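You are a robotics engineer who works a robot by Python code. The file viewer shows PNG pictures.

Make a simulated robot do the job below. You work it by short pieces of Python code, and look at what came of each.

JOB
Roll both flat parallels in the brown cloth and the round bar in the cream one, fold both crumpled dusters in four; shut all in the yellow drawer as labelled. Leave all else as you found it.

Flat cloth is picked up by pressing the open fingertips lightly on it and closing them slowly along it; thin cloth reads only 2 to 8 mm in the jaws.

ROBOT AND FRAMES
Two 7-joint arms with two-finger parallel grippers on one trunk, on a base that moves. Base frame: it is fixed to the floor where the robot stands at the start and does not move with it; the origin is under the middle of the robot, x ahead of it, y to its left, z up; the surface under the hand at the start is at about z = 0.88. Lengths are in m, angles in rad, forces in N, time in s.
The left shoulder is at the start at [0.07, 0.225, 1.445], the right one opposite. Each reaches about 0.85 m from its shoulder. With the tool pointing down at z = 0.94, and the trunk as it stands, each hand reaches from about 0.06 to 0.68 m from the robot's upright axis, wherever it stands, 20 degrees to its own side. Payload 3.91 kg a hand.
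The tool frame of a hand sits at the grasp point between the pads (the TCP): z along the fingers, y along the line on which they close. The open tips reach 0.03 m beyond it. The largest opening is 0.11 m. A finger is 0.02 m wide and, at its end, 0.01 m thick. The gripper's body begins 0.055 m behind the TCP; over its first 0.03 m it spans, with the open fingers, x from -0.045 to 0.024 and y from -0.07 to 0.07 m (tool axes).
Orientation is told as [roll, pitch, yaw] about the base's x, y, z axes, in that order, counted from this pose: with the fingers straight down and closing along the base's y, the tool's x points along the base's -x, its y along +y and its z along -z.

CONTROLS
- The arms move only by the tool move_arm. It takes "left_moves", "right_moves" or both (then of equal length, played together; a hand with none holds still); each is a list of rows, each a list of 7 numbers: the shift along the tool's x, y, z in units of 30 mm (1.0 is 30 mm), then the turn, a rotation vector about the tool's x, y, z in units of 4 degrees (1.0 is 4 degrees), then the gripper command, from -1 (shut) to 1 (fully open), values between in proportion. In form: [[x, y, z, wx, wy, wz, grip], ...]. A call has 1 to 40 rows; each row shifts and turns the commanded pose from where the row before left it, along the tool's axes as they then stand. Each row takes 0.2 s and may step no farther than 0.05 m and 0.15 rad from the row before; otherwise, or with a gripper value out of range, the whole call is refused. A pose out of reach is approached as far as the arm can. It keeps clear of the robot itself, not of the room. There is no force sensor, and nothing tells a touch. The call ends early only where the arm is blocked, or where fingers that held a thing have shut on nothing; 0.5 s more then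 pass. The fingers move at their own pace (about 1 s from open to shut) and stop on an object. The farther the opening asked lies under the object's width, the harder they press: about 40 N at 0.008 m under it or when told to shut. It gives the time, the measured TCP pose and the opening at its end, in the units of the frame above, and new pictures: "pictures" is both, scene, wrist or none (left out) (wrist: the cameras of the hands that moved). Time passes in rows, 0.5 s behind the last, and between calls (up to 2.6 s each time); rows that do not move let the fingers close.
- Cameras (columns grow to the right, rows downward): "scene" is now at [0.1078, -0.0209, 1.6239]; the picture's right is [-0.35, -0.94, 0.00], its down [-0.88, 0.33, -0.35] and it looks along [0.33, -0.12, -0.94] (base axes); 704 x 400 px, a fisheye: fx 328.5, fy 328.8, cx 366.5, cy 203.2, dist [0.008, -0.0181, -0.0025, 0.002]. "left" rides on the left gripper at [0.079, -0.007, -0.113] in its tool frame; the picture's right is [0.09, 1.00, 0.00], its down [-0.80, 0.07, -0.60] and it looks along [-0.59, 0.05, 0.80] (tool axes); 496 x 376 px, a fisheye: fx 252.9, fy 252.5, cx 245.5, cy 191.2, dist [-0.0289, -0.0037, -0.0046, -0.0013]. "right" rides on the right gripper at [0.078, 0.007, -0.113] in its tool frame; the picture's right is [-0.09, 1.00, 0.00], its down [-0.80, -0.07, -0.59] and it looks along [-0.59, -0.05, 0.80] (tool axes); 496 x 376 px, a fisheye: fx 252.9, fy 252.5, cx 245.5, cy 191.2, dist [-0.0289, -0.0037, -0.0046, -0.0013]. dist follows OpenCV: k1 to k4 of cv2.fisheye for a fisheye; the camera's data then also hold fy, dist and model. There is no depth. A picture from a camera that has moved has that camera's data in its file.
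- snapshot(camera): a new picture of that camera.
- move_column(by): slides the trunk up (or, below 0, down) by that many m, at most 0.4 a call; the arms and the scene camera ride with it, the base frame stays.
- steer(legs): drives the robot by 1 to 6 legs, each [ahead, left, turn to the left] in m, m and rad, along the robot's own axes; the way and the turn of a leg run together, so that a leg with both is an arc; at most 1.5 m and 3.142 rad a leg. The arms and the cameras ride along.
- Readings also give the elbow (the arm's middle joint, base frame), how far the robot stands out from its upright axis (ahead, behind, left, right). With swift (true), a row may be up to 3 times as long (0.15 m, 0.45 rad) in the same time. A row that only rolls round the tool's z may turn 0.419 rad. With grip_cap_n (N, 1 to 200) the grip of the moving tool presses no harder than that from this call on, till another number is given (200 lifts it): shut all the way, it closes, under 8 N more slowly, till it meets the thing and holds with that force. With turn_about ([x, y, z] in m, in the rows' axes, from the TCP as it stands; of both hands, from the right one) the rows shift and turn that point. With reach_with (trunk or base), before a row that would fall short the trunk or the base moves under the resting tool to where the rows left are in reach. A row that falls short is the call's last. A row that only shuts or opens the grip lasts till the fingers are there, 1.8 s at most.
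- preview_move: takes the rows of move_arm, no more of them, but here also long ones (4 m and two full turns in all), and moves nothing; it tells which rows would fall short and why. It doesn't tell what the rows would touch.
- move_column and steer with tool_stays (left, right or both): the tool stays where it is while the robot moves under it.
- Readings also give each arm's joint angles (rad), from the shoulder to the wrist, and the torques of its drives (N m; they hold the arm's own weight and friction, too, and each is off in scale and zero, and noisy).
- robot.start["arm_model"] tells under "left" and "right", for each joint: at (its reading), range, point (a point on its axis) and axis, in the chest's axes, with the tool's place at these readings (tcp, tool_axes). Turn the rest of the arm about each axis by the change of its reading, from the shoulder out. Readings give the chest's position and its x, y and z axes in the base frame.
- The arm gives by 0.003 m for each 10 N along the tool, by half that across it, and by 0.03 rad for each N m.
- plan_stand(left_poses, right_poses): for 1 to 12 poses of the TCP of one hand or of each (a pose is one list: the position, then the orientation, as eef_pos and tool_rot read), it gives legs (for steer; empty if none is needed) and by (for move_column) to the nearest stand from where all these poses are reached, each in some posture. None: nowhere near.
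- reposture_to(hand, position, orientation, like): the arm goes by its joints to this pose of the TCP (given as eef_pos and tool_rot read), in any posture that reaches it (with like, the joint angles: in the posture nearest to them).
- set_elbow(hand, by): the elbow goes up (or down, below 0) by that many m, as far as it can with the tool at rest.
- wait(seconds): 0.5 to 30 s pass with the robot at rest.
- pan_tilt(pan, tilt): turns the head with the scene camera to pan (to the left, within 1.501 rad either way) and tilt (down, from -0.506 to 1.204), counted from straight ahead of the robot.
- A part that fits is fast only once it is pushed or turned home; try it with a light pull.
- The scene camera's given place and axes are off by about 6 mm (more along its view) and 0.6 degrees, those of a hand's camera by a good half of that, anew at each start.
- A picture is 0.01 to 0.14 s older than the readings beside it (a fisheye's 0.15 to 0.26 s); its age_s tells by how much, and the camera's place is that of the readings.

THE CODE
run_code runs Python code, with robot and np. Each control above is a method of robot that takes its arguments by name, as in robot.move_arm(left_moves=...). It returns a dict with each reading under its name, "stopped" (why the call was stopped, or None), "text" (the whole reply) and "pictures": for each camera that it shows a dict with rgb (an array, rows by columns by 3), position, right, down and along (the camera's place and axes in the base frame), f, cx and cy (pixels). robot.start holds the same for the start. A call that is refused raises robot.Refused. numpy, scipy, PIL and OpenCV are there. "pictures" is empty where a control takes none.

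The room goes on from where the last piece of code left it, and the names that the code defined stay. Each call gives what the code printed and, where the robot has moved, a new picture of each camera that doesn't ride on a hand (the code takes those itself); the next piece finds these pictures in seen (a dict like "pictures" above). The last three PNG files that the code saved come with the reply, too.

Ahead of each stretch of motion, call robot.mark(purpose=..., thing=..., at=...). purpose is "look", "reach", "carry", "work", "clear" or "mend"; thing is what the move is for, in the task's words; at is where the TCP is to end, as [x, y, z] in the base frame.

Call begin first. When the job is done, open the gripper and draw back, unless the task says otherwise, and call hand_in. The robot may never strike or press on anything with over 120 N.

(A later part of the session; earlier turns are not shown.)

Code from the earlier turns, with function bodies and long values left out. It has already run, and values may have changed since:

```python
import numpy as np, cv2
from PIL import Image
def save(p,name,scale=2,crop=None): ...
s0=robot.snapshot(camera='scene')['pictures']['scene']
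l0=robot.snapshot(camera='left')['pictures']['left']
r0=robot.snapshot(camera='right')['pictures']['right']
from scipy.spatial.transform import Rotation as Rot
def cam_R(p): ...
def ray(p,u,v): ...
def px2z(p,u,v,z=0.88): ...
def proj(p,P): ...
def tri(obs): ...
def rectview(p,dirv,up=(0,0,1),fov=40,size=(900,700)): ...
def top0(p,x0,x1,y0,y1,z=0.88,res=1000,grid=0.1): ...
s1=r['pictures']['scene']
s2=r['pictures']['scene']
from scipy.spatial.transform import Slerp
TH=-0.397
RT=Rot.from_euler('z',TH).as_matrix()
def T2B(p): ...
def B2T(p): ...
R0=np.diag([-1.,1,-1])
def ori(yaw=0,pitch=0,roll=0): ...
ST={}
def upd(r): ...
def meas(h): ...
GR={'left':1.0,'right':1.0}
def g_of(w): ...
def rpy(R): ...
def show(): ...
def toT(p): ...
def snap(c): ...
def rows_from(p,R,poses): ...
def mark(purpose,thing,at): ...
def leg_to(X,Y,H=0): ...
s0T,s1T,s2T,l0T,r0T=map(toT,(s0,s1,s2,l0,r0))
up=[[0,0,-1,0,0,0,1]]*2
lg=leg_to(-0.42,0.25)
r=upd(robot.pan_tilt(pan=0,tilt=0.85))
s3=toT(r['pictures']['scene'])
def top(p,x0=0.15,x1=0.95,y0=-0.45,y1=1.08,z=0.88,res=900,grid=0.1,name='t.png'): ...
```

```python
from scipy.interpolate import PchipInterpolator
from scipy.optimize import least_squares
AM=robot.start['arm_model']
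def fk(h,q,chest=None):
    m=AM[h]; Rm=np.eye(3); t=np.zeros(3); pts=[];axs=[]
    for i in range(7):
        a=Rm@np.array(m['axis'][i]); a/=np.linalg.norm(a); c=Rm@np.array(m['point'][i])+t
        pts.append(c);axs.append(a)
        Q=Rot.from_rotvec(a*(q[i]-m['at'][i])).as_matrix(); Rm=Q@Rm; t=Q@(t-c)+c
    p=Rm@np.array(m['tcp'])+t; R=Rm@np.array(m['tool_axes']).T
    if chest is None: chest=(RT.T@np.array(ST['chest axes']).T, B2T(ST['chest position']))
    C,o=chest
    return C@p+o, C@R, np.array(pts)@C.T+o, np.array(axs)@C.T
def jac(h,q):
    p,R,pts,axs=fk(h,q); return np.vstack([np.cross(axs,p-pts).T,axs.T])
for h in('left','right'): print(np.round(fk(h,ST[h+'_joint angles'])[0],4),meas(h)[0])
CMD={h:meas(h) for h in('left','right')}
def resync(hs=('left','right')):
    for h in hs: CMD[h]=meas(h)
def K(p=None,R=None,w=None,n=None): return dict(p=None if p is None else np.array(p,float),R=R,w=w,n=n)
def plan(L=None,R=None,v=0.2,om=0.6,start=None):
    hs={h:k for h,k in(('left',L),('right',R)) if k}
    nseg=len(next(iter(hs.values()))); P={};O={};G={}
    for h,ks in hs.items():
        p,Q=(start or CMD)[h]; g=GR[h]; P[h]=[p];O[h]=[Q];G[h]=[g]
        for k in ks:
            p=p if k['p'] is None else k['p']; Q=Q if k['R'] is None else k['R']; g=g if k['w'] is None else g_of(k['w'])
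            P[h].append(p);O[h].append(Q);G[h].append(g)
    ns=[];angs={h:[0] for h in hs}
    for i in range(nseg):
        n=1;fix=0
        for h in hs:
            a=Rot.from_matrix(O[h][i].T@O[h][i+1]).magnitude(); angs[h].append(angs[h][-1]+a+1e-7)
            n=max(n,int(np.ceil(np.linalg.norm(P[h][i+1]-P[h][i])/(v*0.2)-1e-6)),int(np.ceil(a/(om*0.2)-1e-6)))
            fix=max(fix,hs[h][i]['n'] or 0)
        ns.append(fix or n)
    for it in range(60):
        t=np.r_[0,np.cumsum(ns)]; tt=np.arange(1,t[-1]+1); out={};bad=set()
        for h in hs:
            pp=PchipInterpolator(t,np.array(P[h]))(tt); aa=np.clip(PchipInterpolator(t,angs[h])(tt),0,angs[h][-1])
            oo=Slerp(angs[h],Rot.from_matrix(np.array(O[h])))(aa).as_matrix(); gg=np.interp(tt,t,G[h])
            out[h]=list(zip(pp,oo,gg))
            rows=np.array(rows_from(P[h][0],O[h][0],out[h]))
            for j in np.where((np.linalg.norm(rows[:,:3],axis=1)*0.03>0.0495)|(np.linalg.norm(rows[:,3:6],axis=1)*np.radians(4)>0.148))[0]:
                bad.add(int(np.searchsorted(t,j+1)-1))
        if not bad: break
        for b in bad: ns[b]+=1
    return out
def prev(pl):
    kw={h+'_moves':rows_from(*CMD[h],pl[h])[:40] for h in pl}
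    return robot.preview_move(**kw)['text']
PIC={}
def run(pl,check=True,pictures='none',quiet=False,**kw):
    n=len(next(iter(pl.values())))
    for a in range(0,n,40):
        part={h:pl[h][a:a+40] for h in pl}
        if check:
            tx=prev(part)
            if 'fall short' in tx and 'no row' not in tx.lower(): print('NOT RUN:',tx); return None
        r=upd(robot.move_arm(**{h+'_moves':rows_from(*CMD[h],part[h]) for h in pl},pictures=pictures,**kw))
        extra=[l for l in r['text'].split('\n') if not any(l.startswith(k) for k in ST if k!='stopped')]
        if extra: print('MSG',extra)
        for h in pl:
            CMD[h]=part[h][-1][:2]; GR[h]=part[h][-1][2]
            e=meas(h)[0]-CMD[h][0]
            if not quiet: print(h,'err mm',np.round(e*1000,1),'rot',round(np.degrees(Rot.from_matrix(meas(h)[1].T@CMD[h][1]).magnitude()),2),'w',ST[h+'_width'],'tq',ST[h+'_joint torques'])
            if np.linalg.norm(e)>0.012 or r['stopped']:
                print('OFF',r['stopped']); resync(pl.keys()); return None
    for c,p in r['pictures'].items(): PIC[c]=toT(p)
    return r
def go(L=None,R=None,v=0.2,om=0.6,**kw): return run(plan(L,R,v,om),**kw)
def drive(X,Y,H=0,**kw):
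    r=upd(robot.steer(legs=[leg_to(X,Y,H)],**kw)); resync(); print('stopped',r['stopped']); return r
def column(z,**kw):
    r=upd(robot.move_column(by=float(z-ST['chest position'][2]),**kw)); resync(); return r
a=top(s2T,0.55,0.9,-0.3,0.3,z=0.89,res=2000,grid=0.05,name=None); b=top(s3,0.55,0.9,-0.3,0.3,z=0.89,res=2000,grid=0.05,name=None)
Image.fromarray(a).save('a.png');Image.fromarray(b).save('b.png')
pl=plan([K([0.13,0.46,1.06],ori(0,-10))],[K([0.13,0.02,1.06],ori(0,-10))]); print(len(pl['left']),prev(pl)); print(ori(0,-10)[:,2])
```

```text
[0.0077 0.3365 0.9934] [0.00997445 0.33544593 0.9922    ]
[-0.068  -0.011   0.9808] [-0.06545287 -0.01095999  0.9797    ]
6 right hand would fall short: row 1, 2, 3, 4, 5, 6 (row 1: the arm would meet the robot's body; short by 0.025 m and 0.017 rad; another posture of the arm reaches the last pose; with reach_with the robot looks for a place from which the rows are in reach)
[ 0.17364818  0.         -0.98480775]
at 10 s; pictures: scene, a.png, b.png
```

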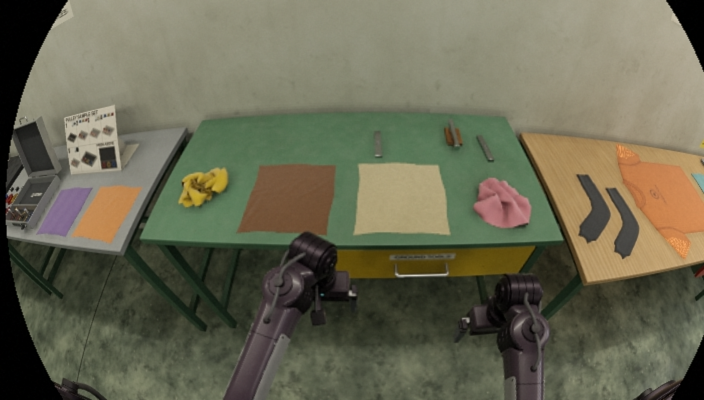

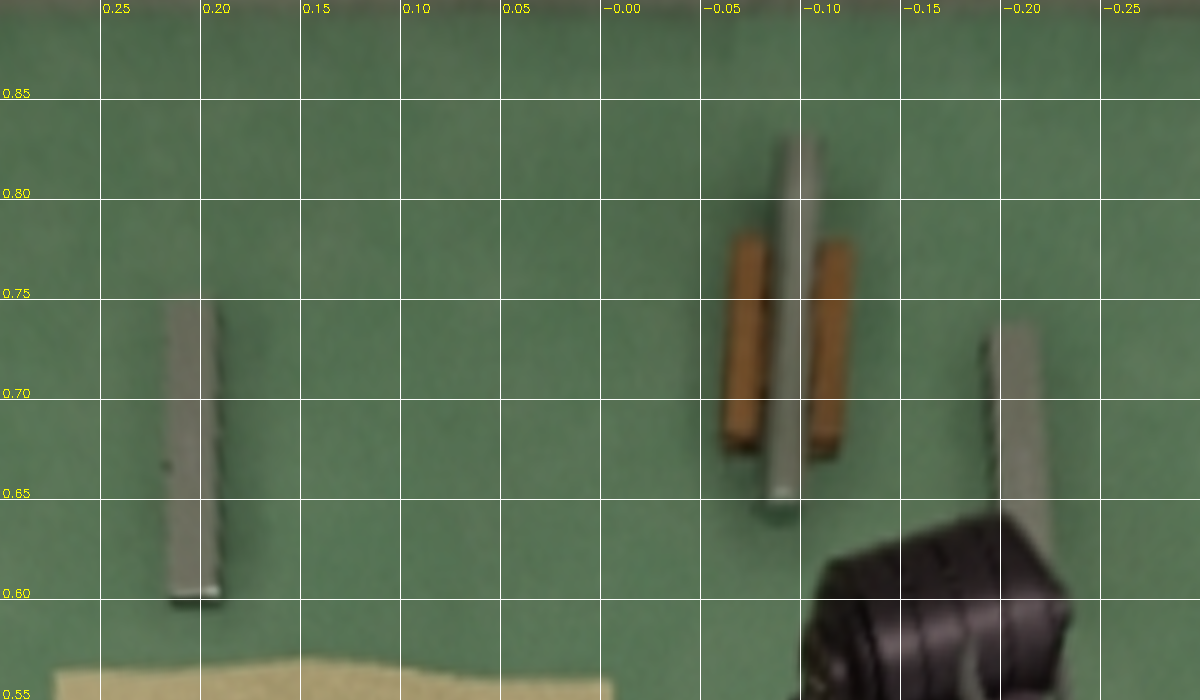

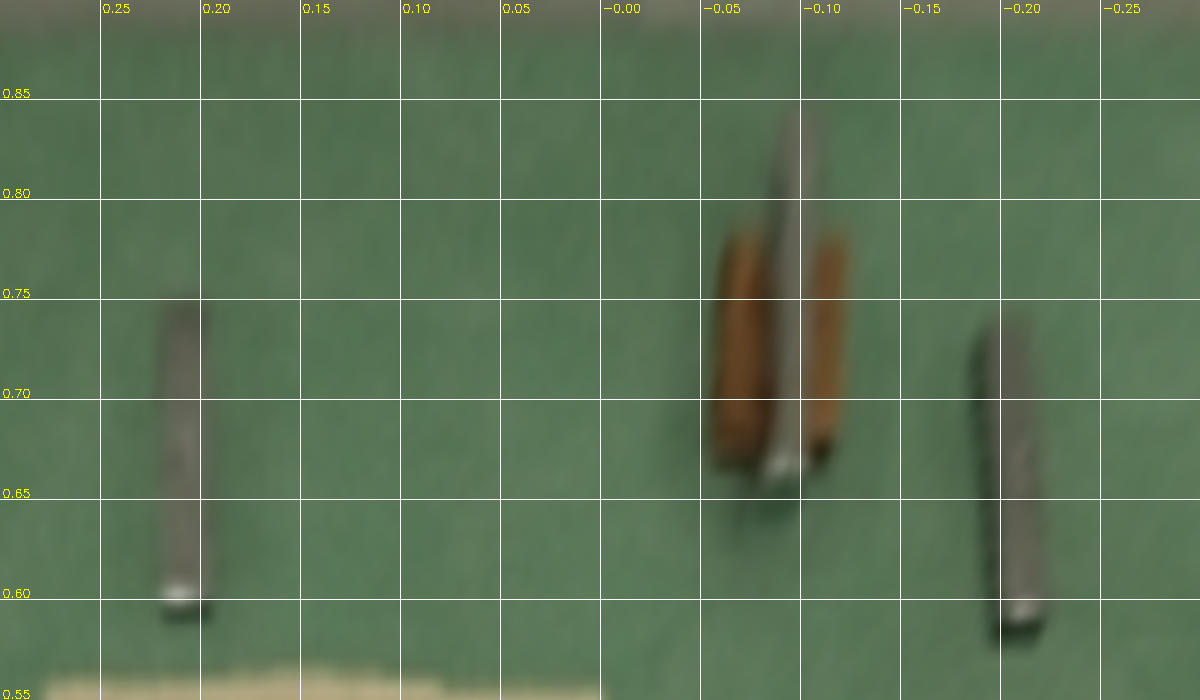

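```python
for nm,ks in dict(fwd=[K([0.13,0.02,0.98],ori(0,0))],fwd2=[K([0.05,0.0,0.98],ori(0,0)),K([0.14,0.02,1.05],ori(0,-15))],fwd3=[K([0.05,0.0,0.97],ori(0,-10)),K([0.14,0.02,1.05],ori(0,-20))],out=[K([0.0,-0.05,0.98],ori(0,0)),K([0.14,0.02,1.05],ori(0,-20))]).items():
    print(nm,prev(plan(None,ks)))
print(prev(plan([K([0.13,0.46,1.05],ori(0,-15))])))
```

```text
fwd right hand would fall short: row 1, 2, 3, 4, 5 (row 1: the arm would meet the robot's body; short by 0.026 m and 0.0 rad; another posture of the arm reaches the last pose; with reach_with the robot looks for a place from which the rows are in reach)
fwd2 right hand would fall short: row 1, 2, 3, 4 (row 1: the arm would meet the robot's body; short by 0.029 m and 0.0 rad; another posture of the arm reaches the last pose; with reach_with the robot looks for a place from which the rows are in reach)
fwd3 every row is in reach
out right hand would fall short: row 1, 2, 3 (row 1: the arm would meet the robot's body; short by 0.031 m and 0.0 rad; another posture of the arm reaches the last pose; with reach_with the robot looks for a place from which the rows are in reach)
every row is in reach
at 10 s; pictures: scene
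```

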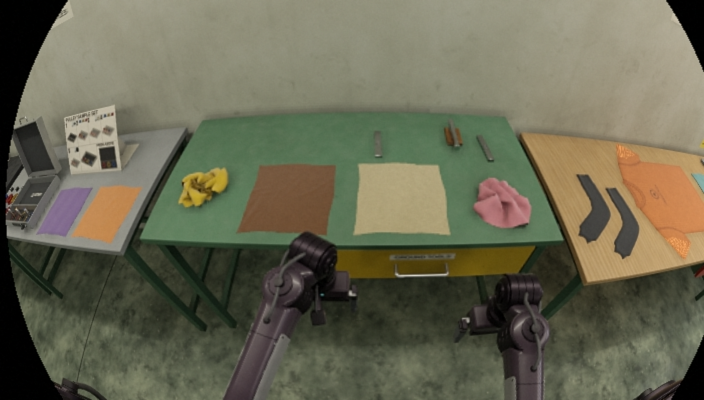

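```python
mark('reach','both flat parallels',[0.677,0.205,0.912])
rx,ry=-0.423,0.253
pl=plan([K([0.09,0.39,1.0],ori(0,-10)),K([rx+0.60,ry+0.205,1.09],ori(0,-18),0.06)],[K([0.05,0.0,0.97],ori(0,-10)),K([rx+0.59,ry-0.208,1.09],ori(2,-18),0.06)])
r=run(pl); show()
if r:
    drive(-0.005,0.0); column(1.335); show()
    s4=snap('scene'); l1=snap('left'); r1=snap('right'); save(l1,'l.png'); save(r1,'r.png'); print(ST['stands out'])
```

```text
left err mm [-0.6  0.9  1.1] rot 0.14 w 0.0598 tq [14.14, -1.36, -0.85, 7.99, 0.04, 0.25, 0.02]
right err mm [-0.   0.8  0.2] rot 0.29 w 0.0603 tq [10.6, -0.25, 0.09, 10.95, 0.08, 0.27, -0.1]
left [0.1764 0.4589 1.0911] rpy [ -0.1 -18.   -0.1] w 0.0598 q [0.363, -0.01, 0.031, 1.555, -0.319, -1.602, 0.286] elb [-0.23  0.47  1.17]
right [0.167  0.0458 1.0902] rpy [ -0.2 -18.1   2.2] w 0.0603 q [0.319, -0.009, -0.045, 1.607, -0.005, -1.609, 0.014] elb [-0.24  0.03  1.17]
t 13.1 robot [-0.423  0.253] 0.003 chest z 1.4444 stopped None
stopped None
left [0.5992 0.2093 0.9819] rpy [ -0.1 -18.   -0.1] w 0.0598 q [0.367, -0.01, 0.028, 1.55, -0.3, -1.599, 0.271] elb [0.19 0.22 1.06]
right [ 0.5891 -0.2038  0.9813] rpy [ -0.2 -18.1   2.2] w 0.0603 q [0.321, -0.005, -0.058, 1.606, 0.044, -1.607, -0.021] elb [ 0.18 -0.22  1.06]
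t 19.0 robot [-0.006 -0.003] 0.004 chest z 1.3354 stopped None
[0.63, 0.26, 0.28, 0.28]
at 19 s; pictures: scene, l.png, r.png
```

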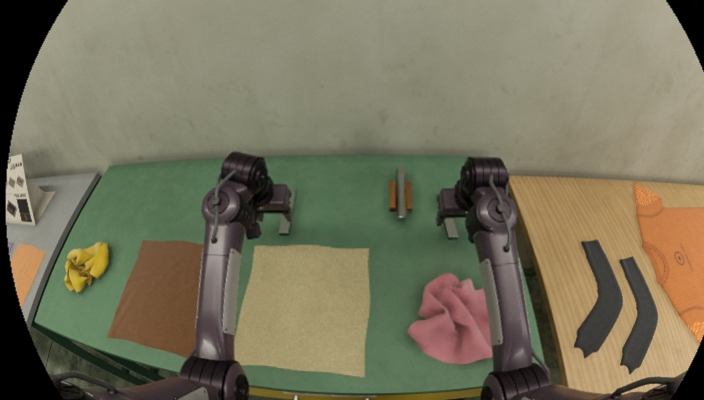

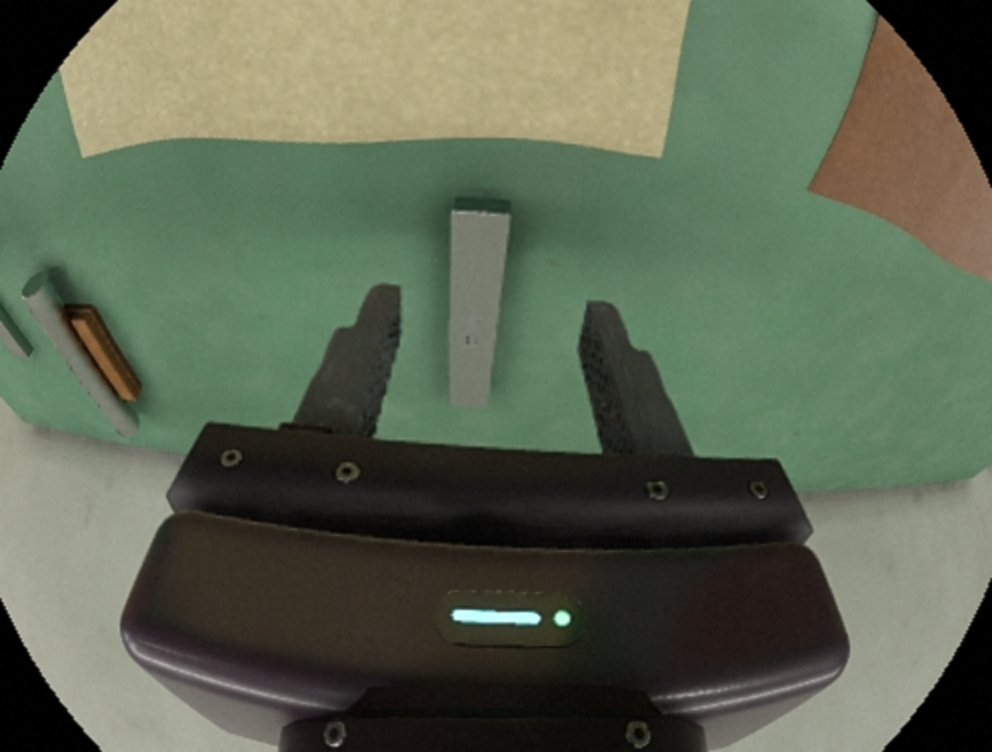

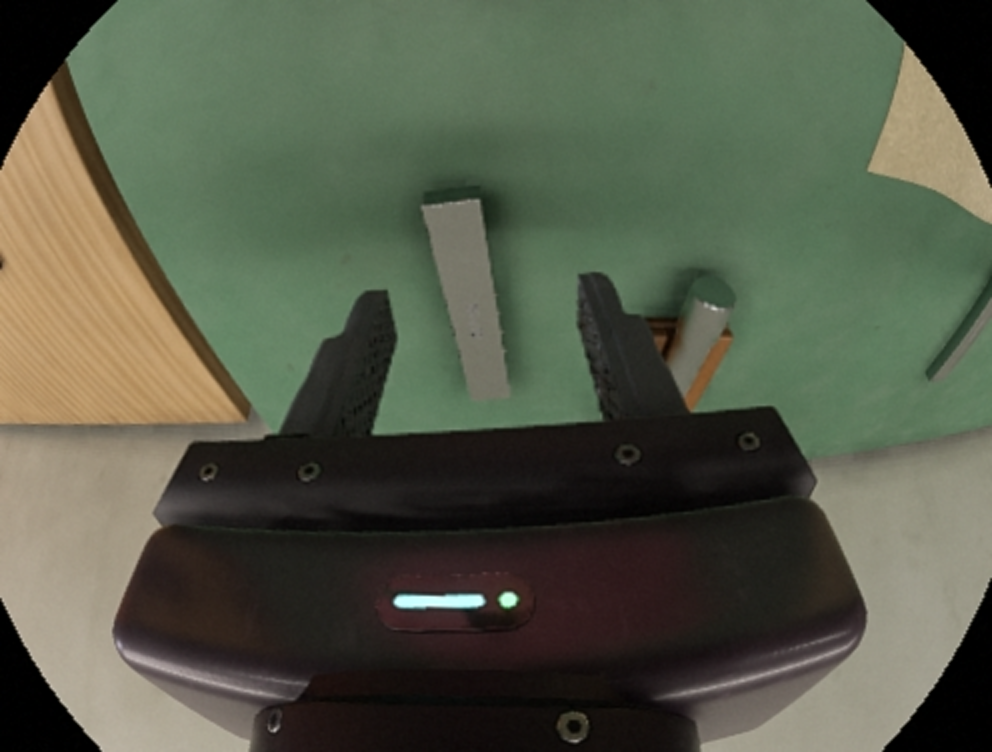

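```python
def q2(p,U,V,s=2): return (p,(U+.5)/s-.5,(V+.5)/s-.5)
def P2(p,U,V,z=0.88,s=2): return np.round(px2z(*q2(p,U,V,s),z),4)
print('cream far right',tri([q2(l1,83,157),q2(r1,868,172)]))
print('cream far right',tri([q2(l1,83,157),q2(r1,868,172),q2(l0T,42,379),(s4,369,248.5)]))
print('brown far right',tri([q2(l1,808,189),q2(r0T,875,536)]))
print('cream near left', tri([q2(l0T,684,116),q2(s3,708,469)]))
print('bar near end',tri([q2(l1,37,285),q2(r1,712,291)]))
for z in (0.88,0.89):
    print('A',[P2(l1,u,v,z) for u,v in[(452,210),(511,212),(449,404),(488,406)]])
    print('B',[P2(r1,u,v,z) for u,v in[(422,206),(481,198),(471,400),(510,397)]])
print('A bottom',[P2(l1,u,v) for u,v in[(455,198),(510,200)]],'B bottom',[P2(r1,u,v) for u,v in[(425,193),(478,186)]])
print('A far end',tri([q2(l1,469,405),q2(r1,931,377)]))
save(l1,'a.png',6,(170,80,330,220)); save(r1,'b.png',6,(180,80,380,220))
```

```text
cream far right (array([ 0.57572098, -0.00782887,  0.87553785]), [array([ 0. , -1.1]), array([-0.1,  1.2])])
cream far right (array([ 0.574894  , -0.00714297,  0.87404289]), [array([ 1. , -2.6]), array([-0.2, -0.2]), array([-0.5, -0.2]), array([-0. , -1.2])])
brown far right (array([0.57636477, 0.35739255, 0.87255122]), [array([ 1.2, -1.7]), array([-0.7,  0.8])])
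cream near left (array([0.27338229, 0.28639831, 0.86999512]), [array([-0.9, -1.1]), array([-0.4, -0.2])])
bar near end (array([ 0.65227505, -0.0903717 ,  0.89116909]), [array([ 0.1, -1.5]), array([0., 2.])])
A [array([0.6183, 0.1903, 0.88  ]), array([0.6169, 0.2162, 0.88  ]), array([0.7734, 0.1918, 0.88  ]), array([0.7725, 0.218 , 0.88  ])]
B [array([ 0.6022, -0.2311,  0.88  ]), array([ 0.6002, -0.2054,  0.88  ]), array([ 0.7541, -0.2216,  0.88  ]), array([ 0.7528, -0.1961,  0.88  ])]
A [array([0.6113, 0.1909, 0.89  ]), array([0.61  , 0.2154, 0.89  ]), array([0.758 , 0.1924, 0.89  ]), array([0.7572, 0.2171, 0.89  ])]
B [array([ 0.5955, -0.2294,  0.89  ]), array([ 0.5937, -0.2051,  0.89  ]), array([ 0.7392, -0.2204,  0.89  ]), array([ 0.7379, -0.1963,  0.89  ])]
A bottom [array([0.6117, 0.1914, 0.88  ]), array([0.6105, 0.215 , 0.88  ])] B bottom [array([ 0.5955, -0.2289,  0.88  ]), array([ 0.5939, -0.2063,  0.88  ])]
A far end (array([0.76751233, 0.20523135, 0.87923919]), [array([ 0.2, -2.7]), array([0.1, 1.9])])
at 19 s; pictures: a.png, b.png
```

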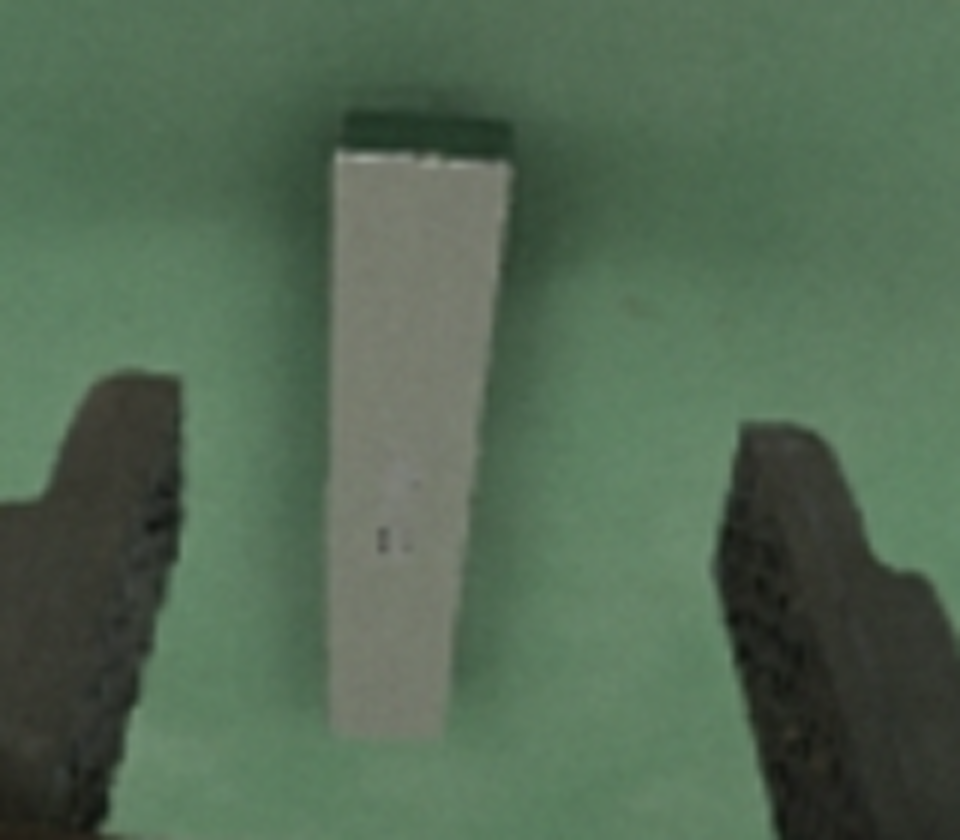

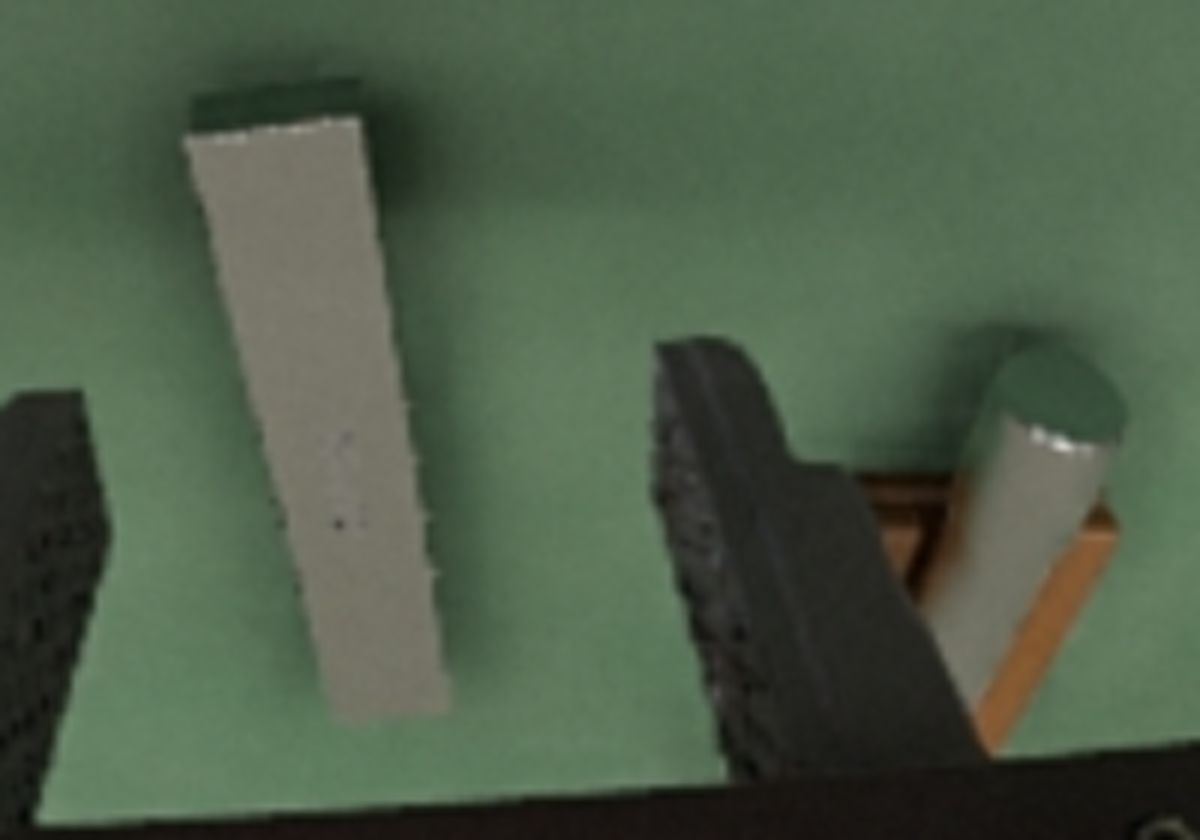

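```python
ZT=0.875
def KT(p,R,w=None,n=None): return K(np.array(p,float)-0.03*R[:,2],R,w,n)
def tip(h,cmd=False):
    p,R=CMD[h] if cmd else meas(h); return p+0.03*R[:,2]
RA=ori(0.6,-8);RB=ori(3.5,-8)
print(prev(plan([KT([0.688,0.204,0.905],RA,0.05),KT([0.688,0.204,0.879],RA)],[KT([0.672,-0.213,0.905],RB,0.05),KT([0.672,-0.213,0.879],RB)])))
r=go([KT([0.688,0.204,0.903],RA,0.05)],[KT([0.672,-0.213,0.903],RB,0.05)],v=0.13); show()
l2=snap('left'); r2=snap('right'); save(l2,'l.png',3); save(r2,'r.png',3)
```

```text
every row is in reach
left err mm [ 0.2  0.2 -1.8] rot 0.26 w 0.0497 tq [20.17, -0.48, -0.69, 7.91, 0.12, 0.23, 0.03]
right err mm [ 1.1 -0.6 -1.3] rot 0.14 w 0.0502 tq [14.66, 0.56, 0.01, 10.91, 0.06, 0.11, -0.08]
left [0.6841 0.2042 0.9309] rpy [-0.  -8.   0.3] w 0.0497 q [0.787, 0.009, -0.037, 0.799, -0.222, -1.436, 0.248] elb [0.29 0.23 1.14]
right [ 0.6689 -0.2139  0.9314] rpy [-0.1 -8.1  3.6] w 0.0502 q [0.696, -0.016, -0.01, 0.942, 0.014, -1.492, -0.056] elb [ 0.28 -0.22  1.12]
t 21.0 robot [-0.006 -0.003] 0.004 chest z 1.3354 stopped None
at 21 s; pictures: scene, l.png, r.png
```

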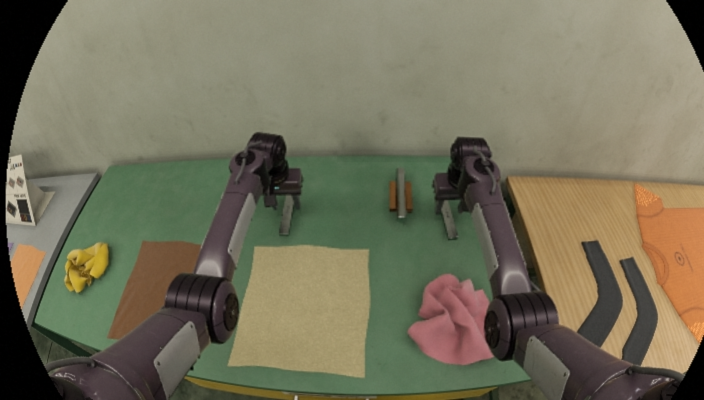

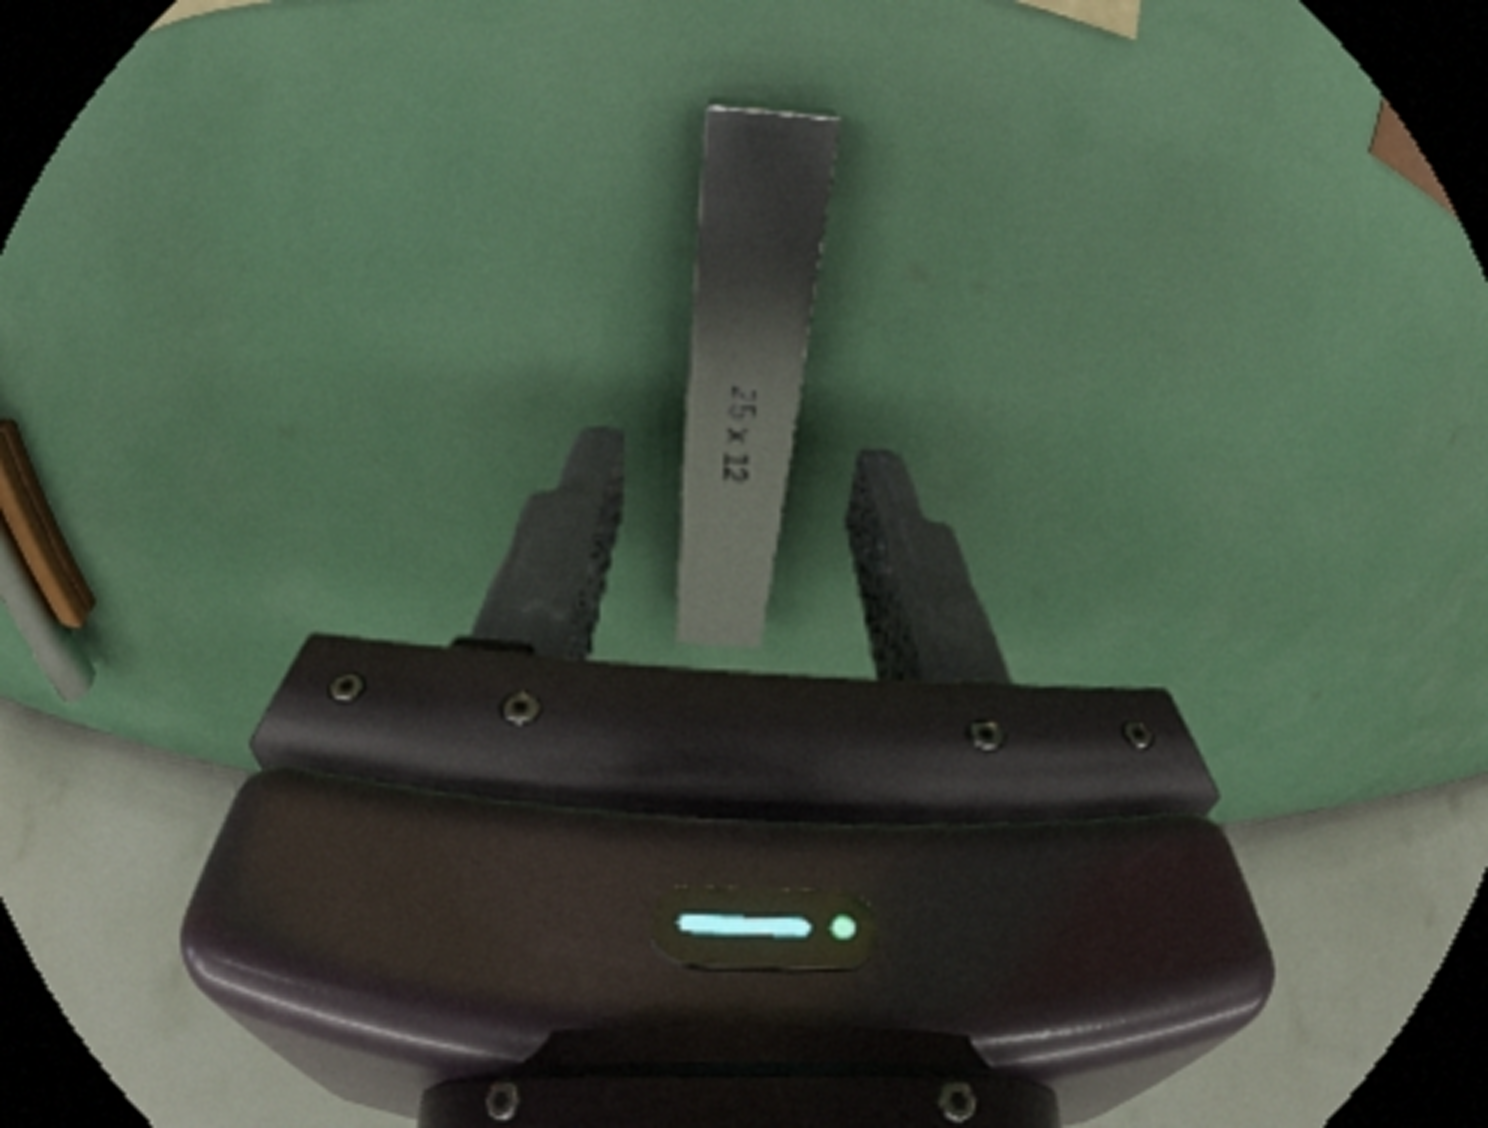

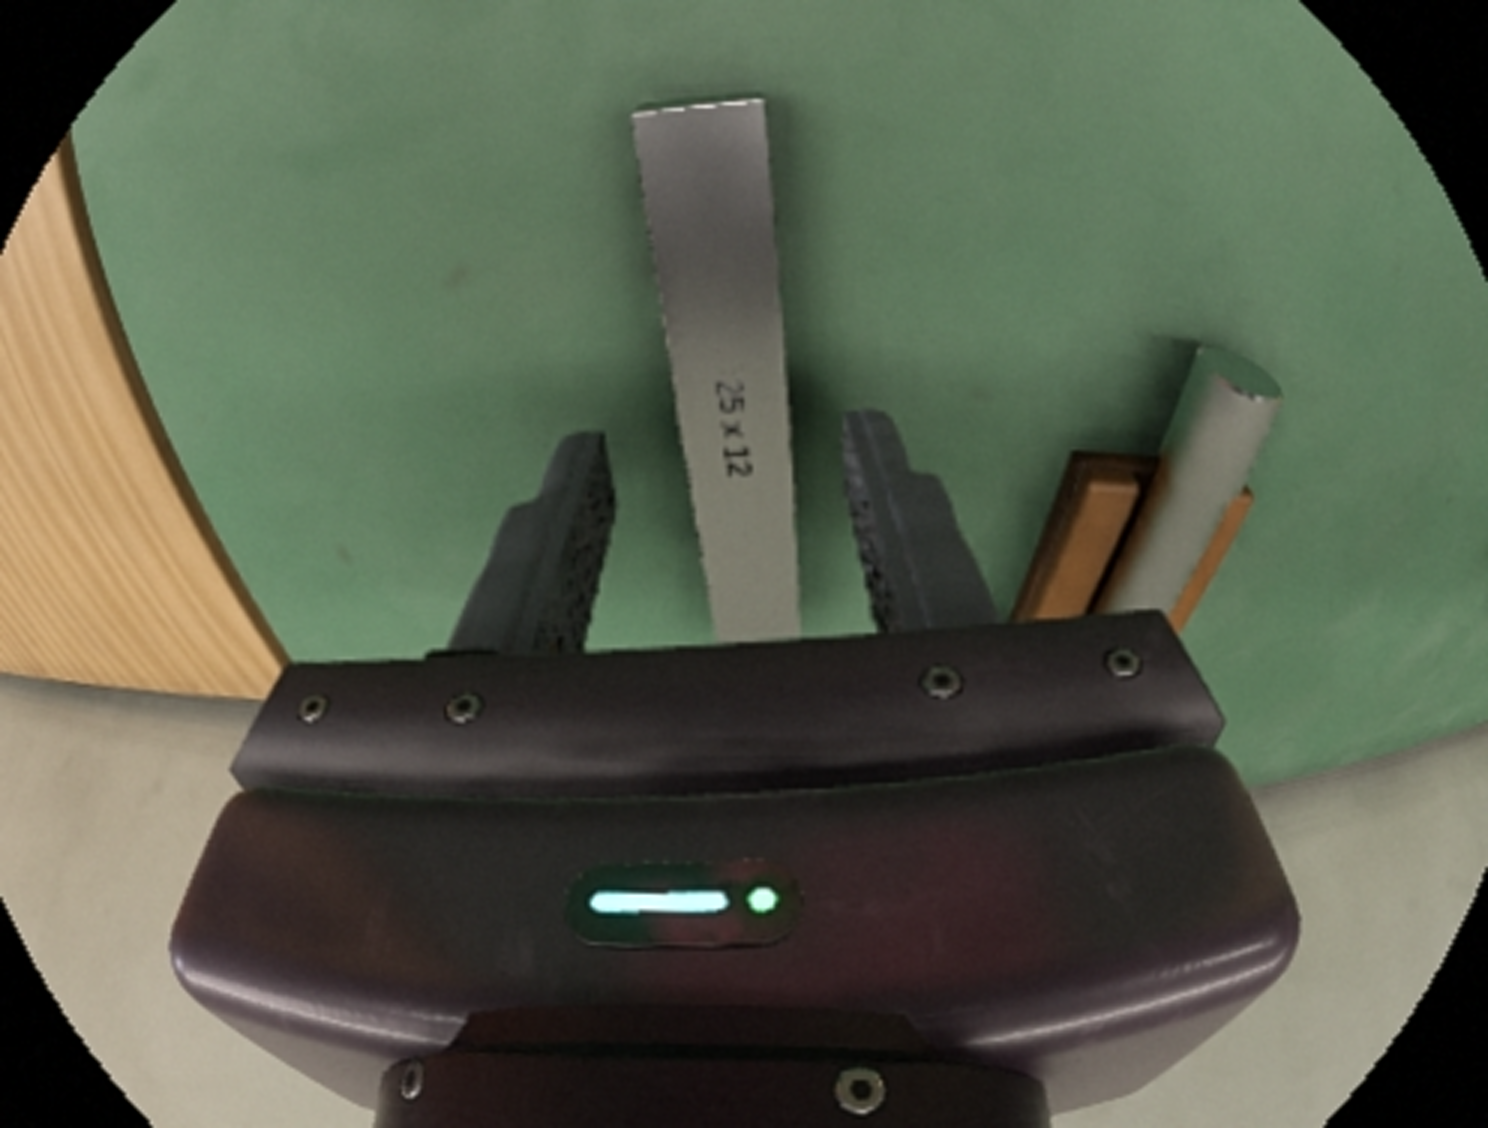

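```python
print('A',tri([q2(l1,452,210),q2(l2,709,106,3)]),tri([q2(l1,511,212),q2(l2,839,118,3)]),tri([q2(l1,449,404),q2(l2,679,642,3)]),sep='\n')
print('B',tri([q2(r1,422,206),q2(r2,633,115,3)]),tri([q2(r1,481,198),q2(r2,764,100,3)]),sep='\n')
print('cream fl',tri([q2(l1,662,157),q2(l2,1136,39,3)]),'brown fr',tri([q2(l1,808,189),q2(l2,1369,151,3)]))
print('bar',tri([q2(r1,712,291),q2(r2,1240,372,3)]), 'far', tri([q2(l1,128,428),q2(l2,76,686,3)]))
```

```text
A
(array([0.61185678, 0.19110172, 0.88913522]), [array([0.3, 0. ]), array([-0.4,  0. ])])
(array([0.61180474, 0.21539345, 0.88728259]), [array([-0.2, -0.1]), array([0.3, 0.1])])
(array([0.75655261, 0.19278904, 0.89059482]), [array([ 0.3, -0.2]), array([-0.5,  0.3])])
B
(array([ 0.59789622, -0.22997763,  0.88646562]), [array([ 0.1, -0. ]), array([-0.1,  0. ])])
(array([ 0.59618255, -0.20546463,  0.88607521]), [array([-0.3, -0. ]), array([0.5, 0.1])])
cream fl (array([0.57901449, 0.27514982, 0.878413  ]), [array([-0.4, -0.2]), array([0.5, 0.3])]) brown fr (array([0.576172  , 0.35254547, 0.87729067]), [array([-0.4, -0.4]), array([0.5, 0.4])])
bar (array([ 0.64454307, -0.09409954,  0.89673377]), [array([0.4, 0.4]), array([-0.6, -0.6])]) far (array([ 0.83185128, -0.10139221,  0.89483436]), [array([ 0. , -0.4]), array([-0. ,  0.5])])
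at 21 s; pictures: none, as the robot has not moved
```

```python
r=go([KT([0.688,0.2037,0.880],RA,n=2),K(w=0.0,n=1)],[KT([0.672,-0.213,0.880],RB,n=2),K(w=0.0,n=1)],grip_cap_n=30); show()
tipA=tip('left');tipB=tip('right');print(tipA,tipB)
RAg=meas('left')[1];RBg=meas('right')[1]
def yawR(a): return Rot.from_euler('z',a,degrees=True).as_matrix()
RA2=yawR(-90.6)@RA; RB2=yawR(86.5)@RB
pl=plan([KT([0.68,0.204,0.92],RA),KT([0.54,0.12,0.96],RA2)],[KT([0.665,-0.213,0.93],RB),KT([0.62,-0.2,0.96],RB2)],om=0.7)
print(len(pl['left']),prev(pl))
```

```text
left err mm [0.6 0.  1.5] rot 0.08 w 0.0247 tq [16.04, -0.78, -0.52, 5.57, 0.01, -0.02, 0.04]
right err mm [ 0.9 -0.7  1.2] rot 0.2 w 0.0247 tq [12.18, 0.05, 0.47, 7.56, 0.05, 0.31, -0.14]
left [0.6845 0.2037 0.9112] rpy [ 0.  -8.1  0.6] w 0.0247 q [0.808, 0.01, -0.054, 0.705, -0.202, -1.365, 0.241] elb [0.3  0.23 1.14]
right [ 0.6687 -0.214   0.9109] rpy [-0.1 -8.1  3.7] w 0.0247 q [0.709, -0.016, -0.007, 0.864, 0.01, -1.426, -0.058] elb [ 0.28 -0.22  1.12]
t 23.3 robot [-0.006 -0.003] 0.004 chest z 1.3355 stopped None
[0.68869059 0.20373919 0.88149772] [ 0.67295469 -0.21375974  0.88119778]
22 every row is in reach
at 23 s; pictures: scene
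```

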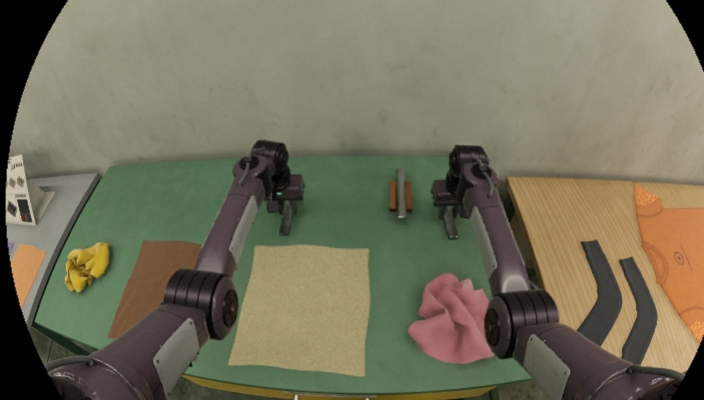

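```python
mark('carry','both flat parallels to the brown cloth',[0.51,0.5,0.915])
r=run(pl); show()
if r:
    drive(-0.03,0.50); show()
    s5=snap('scene'); l3=snap('left'); r3=snap('right'); save(l3,'l.png'); save(r3,'r.png'); top(s5,0.2,0.8,0.2,0.8,z=ZT,res=1400,grid=0.05)
```

```text
left err mm [-0.5 -0.6 -0.5] rot 0.36 w 0.0247 tq [15.14, -3.32, -1.97, 8.98, -0.22, 0.13, -0.02]
right err mm [-0.1 -1.1 -0.6] rot 0.32 w 0.0247 tq [16.21, -0.13, -2.6, 10.77, -0.05, 0.18, -0.12]
left [0.5395 0.1236 0.9892] rpy [ -0.2  -7.9 -89.7] w 0.0247 q [0.37, -0.155, -0.079, 1.569, 0.059, -1.934, -1.492] elb [0.19 0.18 1.07]
right [ 0.6199 -0.2053  0.9891] rpy [ 0.3 -8.1 89.8] w 0.0247 q [0.688, -0.124, 0.321, 1.145, -0.585, -1.855, -1.173] elb [ 0.27 -0.2   1.12]
t 30.0 robot [-0.006 -0.003] 0.004 chest z 1.3347 stopped None
stopped None
left [0.5175 0.6303 0.9892] rpy [  0.   -7.8 -90.2] w 0.0247 q [0.38, -0.106, -0.162, 1.564, 0.274, -1.939, -1.639] elb [0.17 0.7  1.06]
right [0.597  0.3012 0.9888] rpy [ 0.3 -8.2 89.6] w 0.0247 q [0.688, -0.124, 0.321, 1.145, -0.585, -1.857, -1.175] elb [0.25 0.31 1.12]
t 34.1 robot [-0.027  0.507] -0.004 chest z 1.3344 stopped None
at 34 s; pictures: scene, l.png, r.png, t.png
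```

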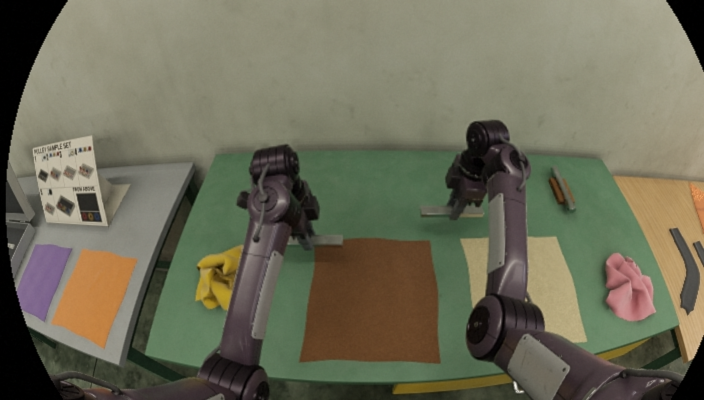

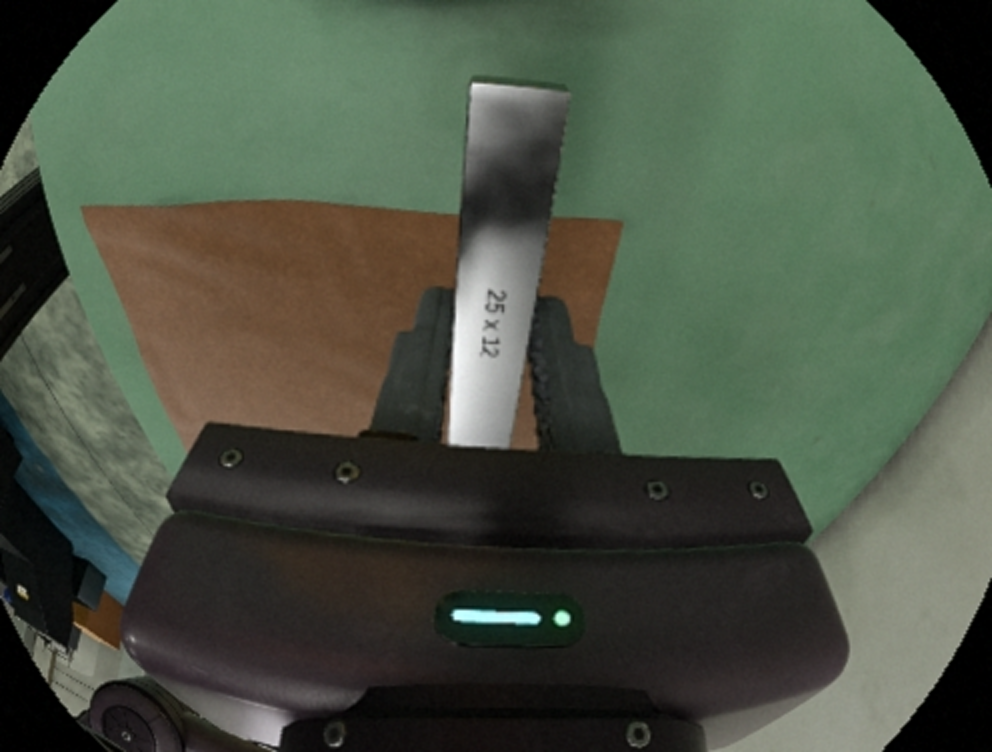

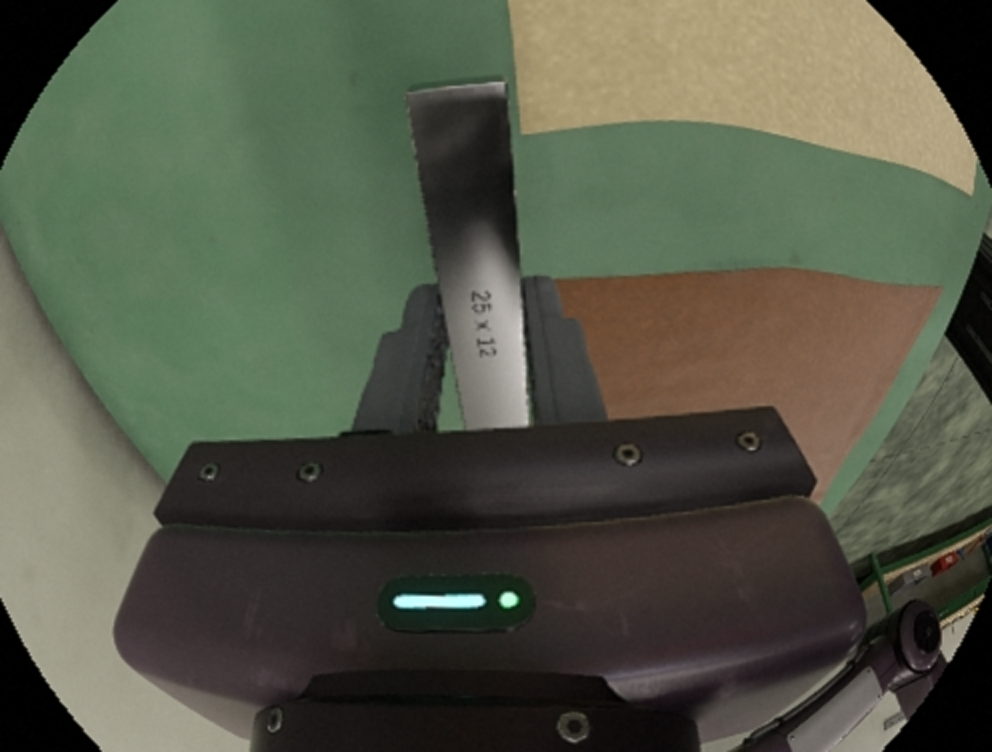

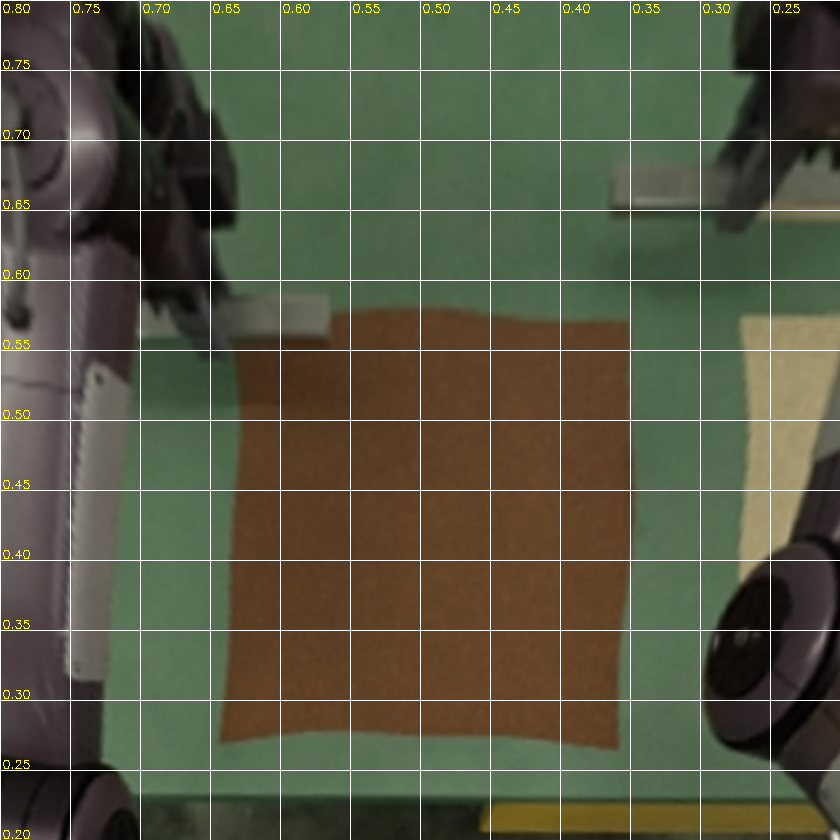

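```python
print([P2(l3,u,v,0.877) for u,v in[(622,223),(82,207),(280,200),(598,340)]],[P2(r3,u,v,0.877) for u,v in[(942,286),(790,268),(522,134),(972,195)]])
YC=0.494
RA3=yawR(-1.0)@RA2; 
pl=plan([KT([0.51,YC+0.01,0.925],RA3),KT([0.5095,YC,0.8835],RA3,n=3),K(w=0.045,n=1)],[KT([0.635,0.33,0.925],RB2),KT([0.637,0.33,0.881],RB2,n=3),K(w=0.045,n=1)],v=0.17)
r=run(pl); show()
l4=snap('left'); r4=snap('right'); save(l4,'l.png'); save(r4,'r.png')
```

```text
[array([0.5768, 0.6268, 0.877 ]), array([0.2752, 0.6358, 0.877 ]), array([0.4136, 0.6283, 0.877 ]), array([0.58 , 0.555, 0.877])] [array([0.2775, 0.3575, 0.877 ]), array([0.4318, 0.3466, 0.877 ]), array([0.5791, 0.2713, 0.877 ]), array([0.2761, 0.2806, 0.877 ])]
NOT RUN: left hand would fall short: row 4, 6, 7 (row 4: the arm would meet the robot's body; short by 0.017 m and 0.0 rad; another posture of the arm reaches the last pose; with reach_with the robot looks for a place from which the rows are in reach)
left [0.5175 0.6303 0.9892] rpy [  0.   -7.8 -90.2] w 0.0247 q [0.38, -0.106, -0.162, 1.564, 0.274, -1.939, -1.639] elb [0.17 0.7  1.06]
right [0.597  0.3012 0.9888] rpy [ 0.3 -8.2 89.6] w 0.0247 q [0.688, -0.124, 0.321, 1.145, -0.585, -1.857, -1.175] elb [0.25 0.31 1.12]
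t 34.1 robot [-0.027  0.507] -0.004 chest z 1.3344 stopped None
at 34 s; pictures: scene, l.png, r.png
```

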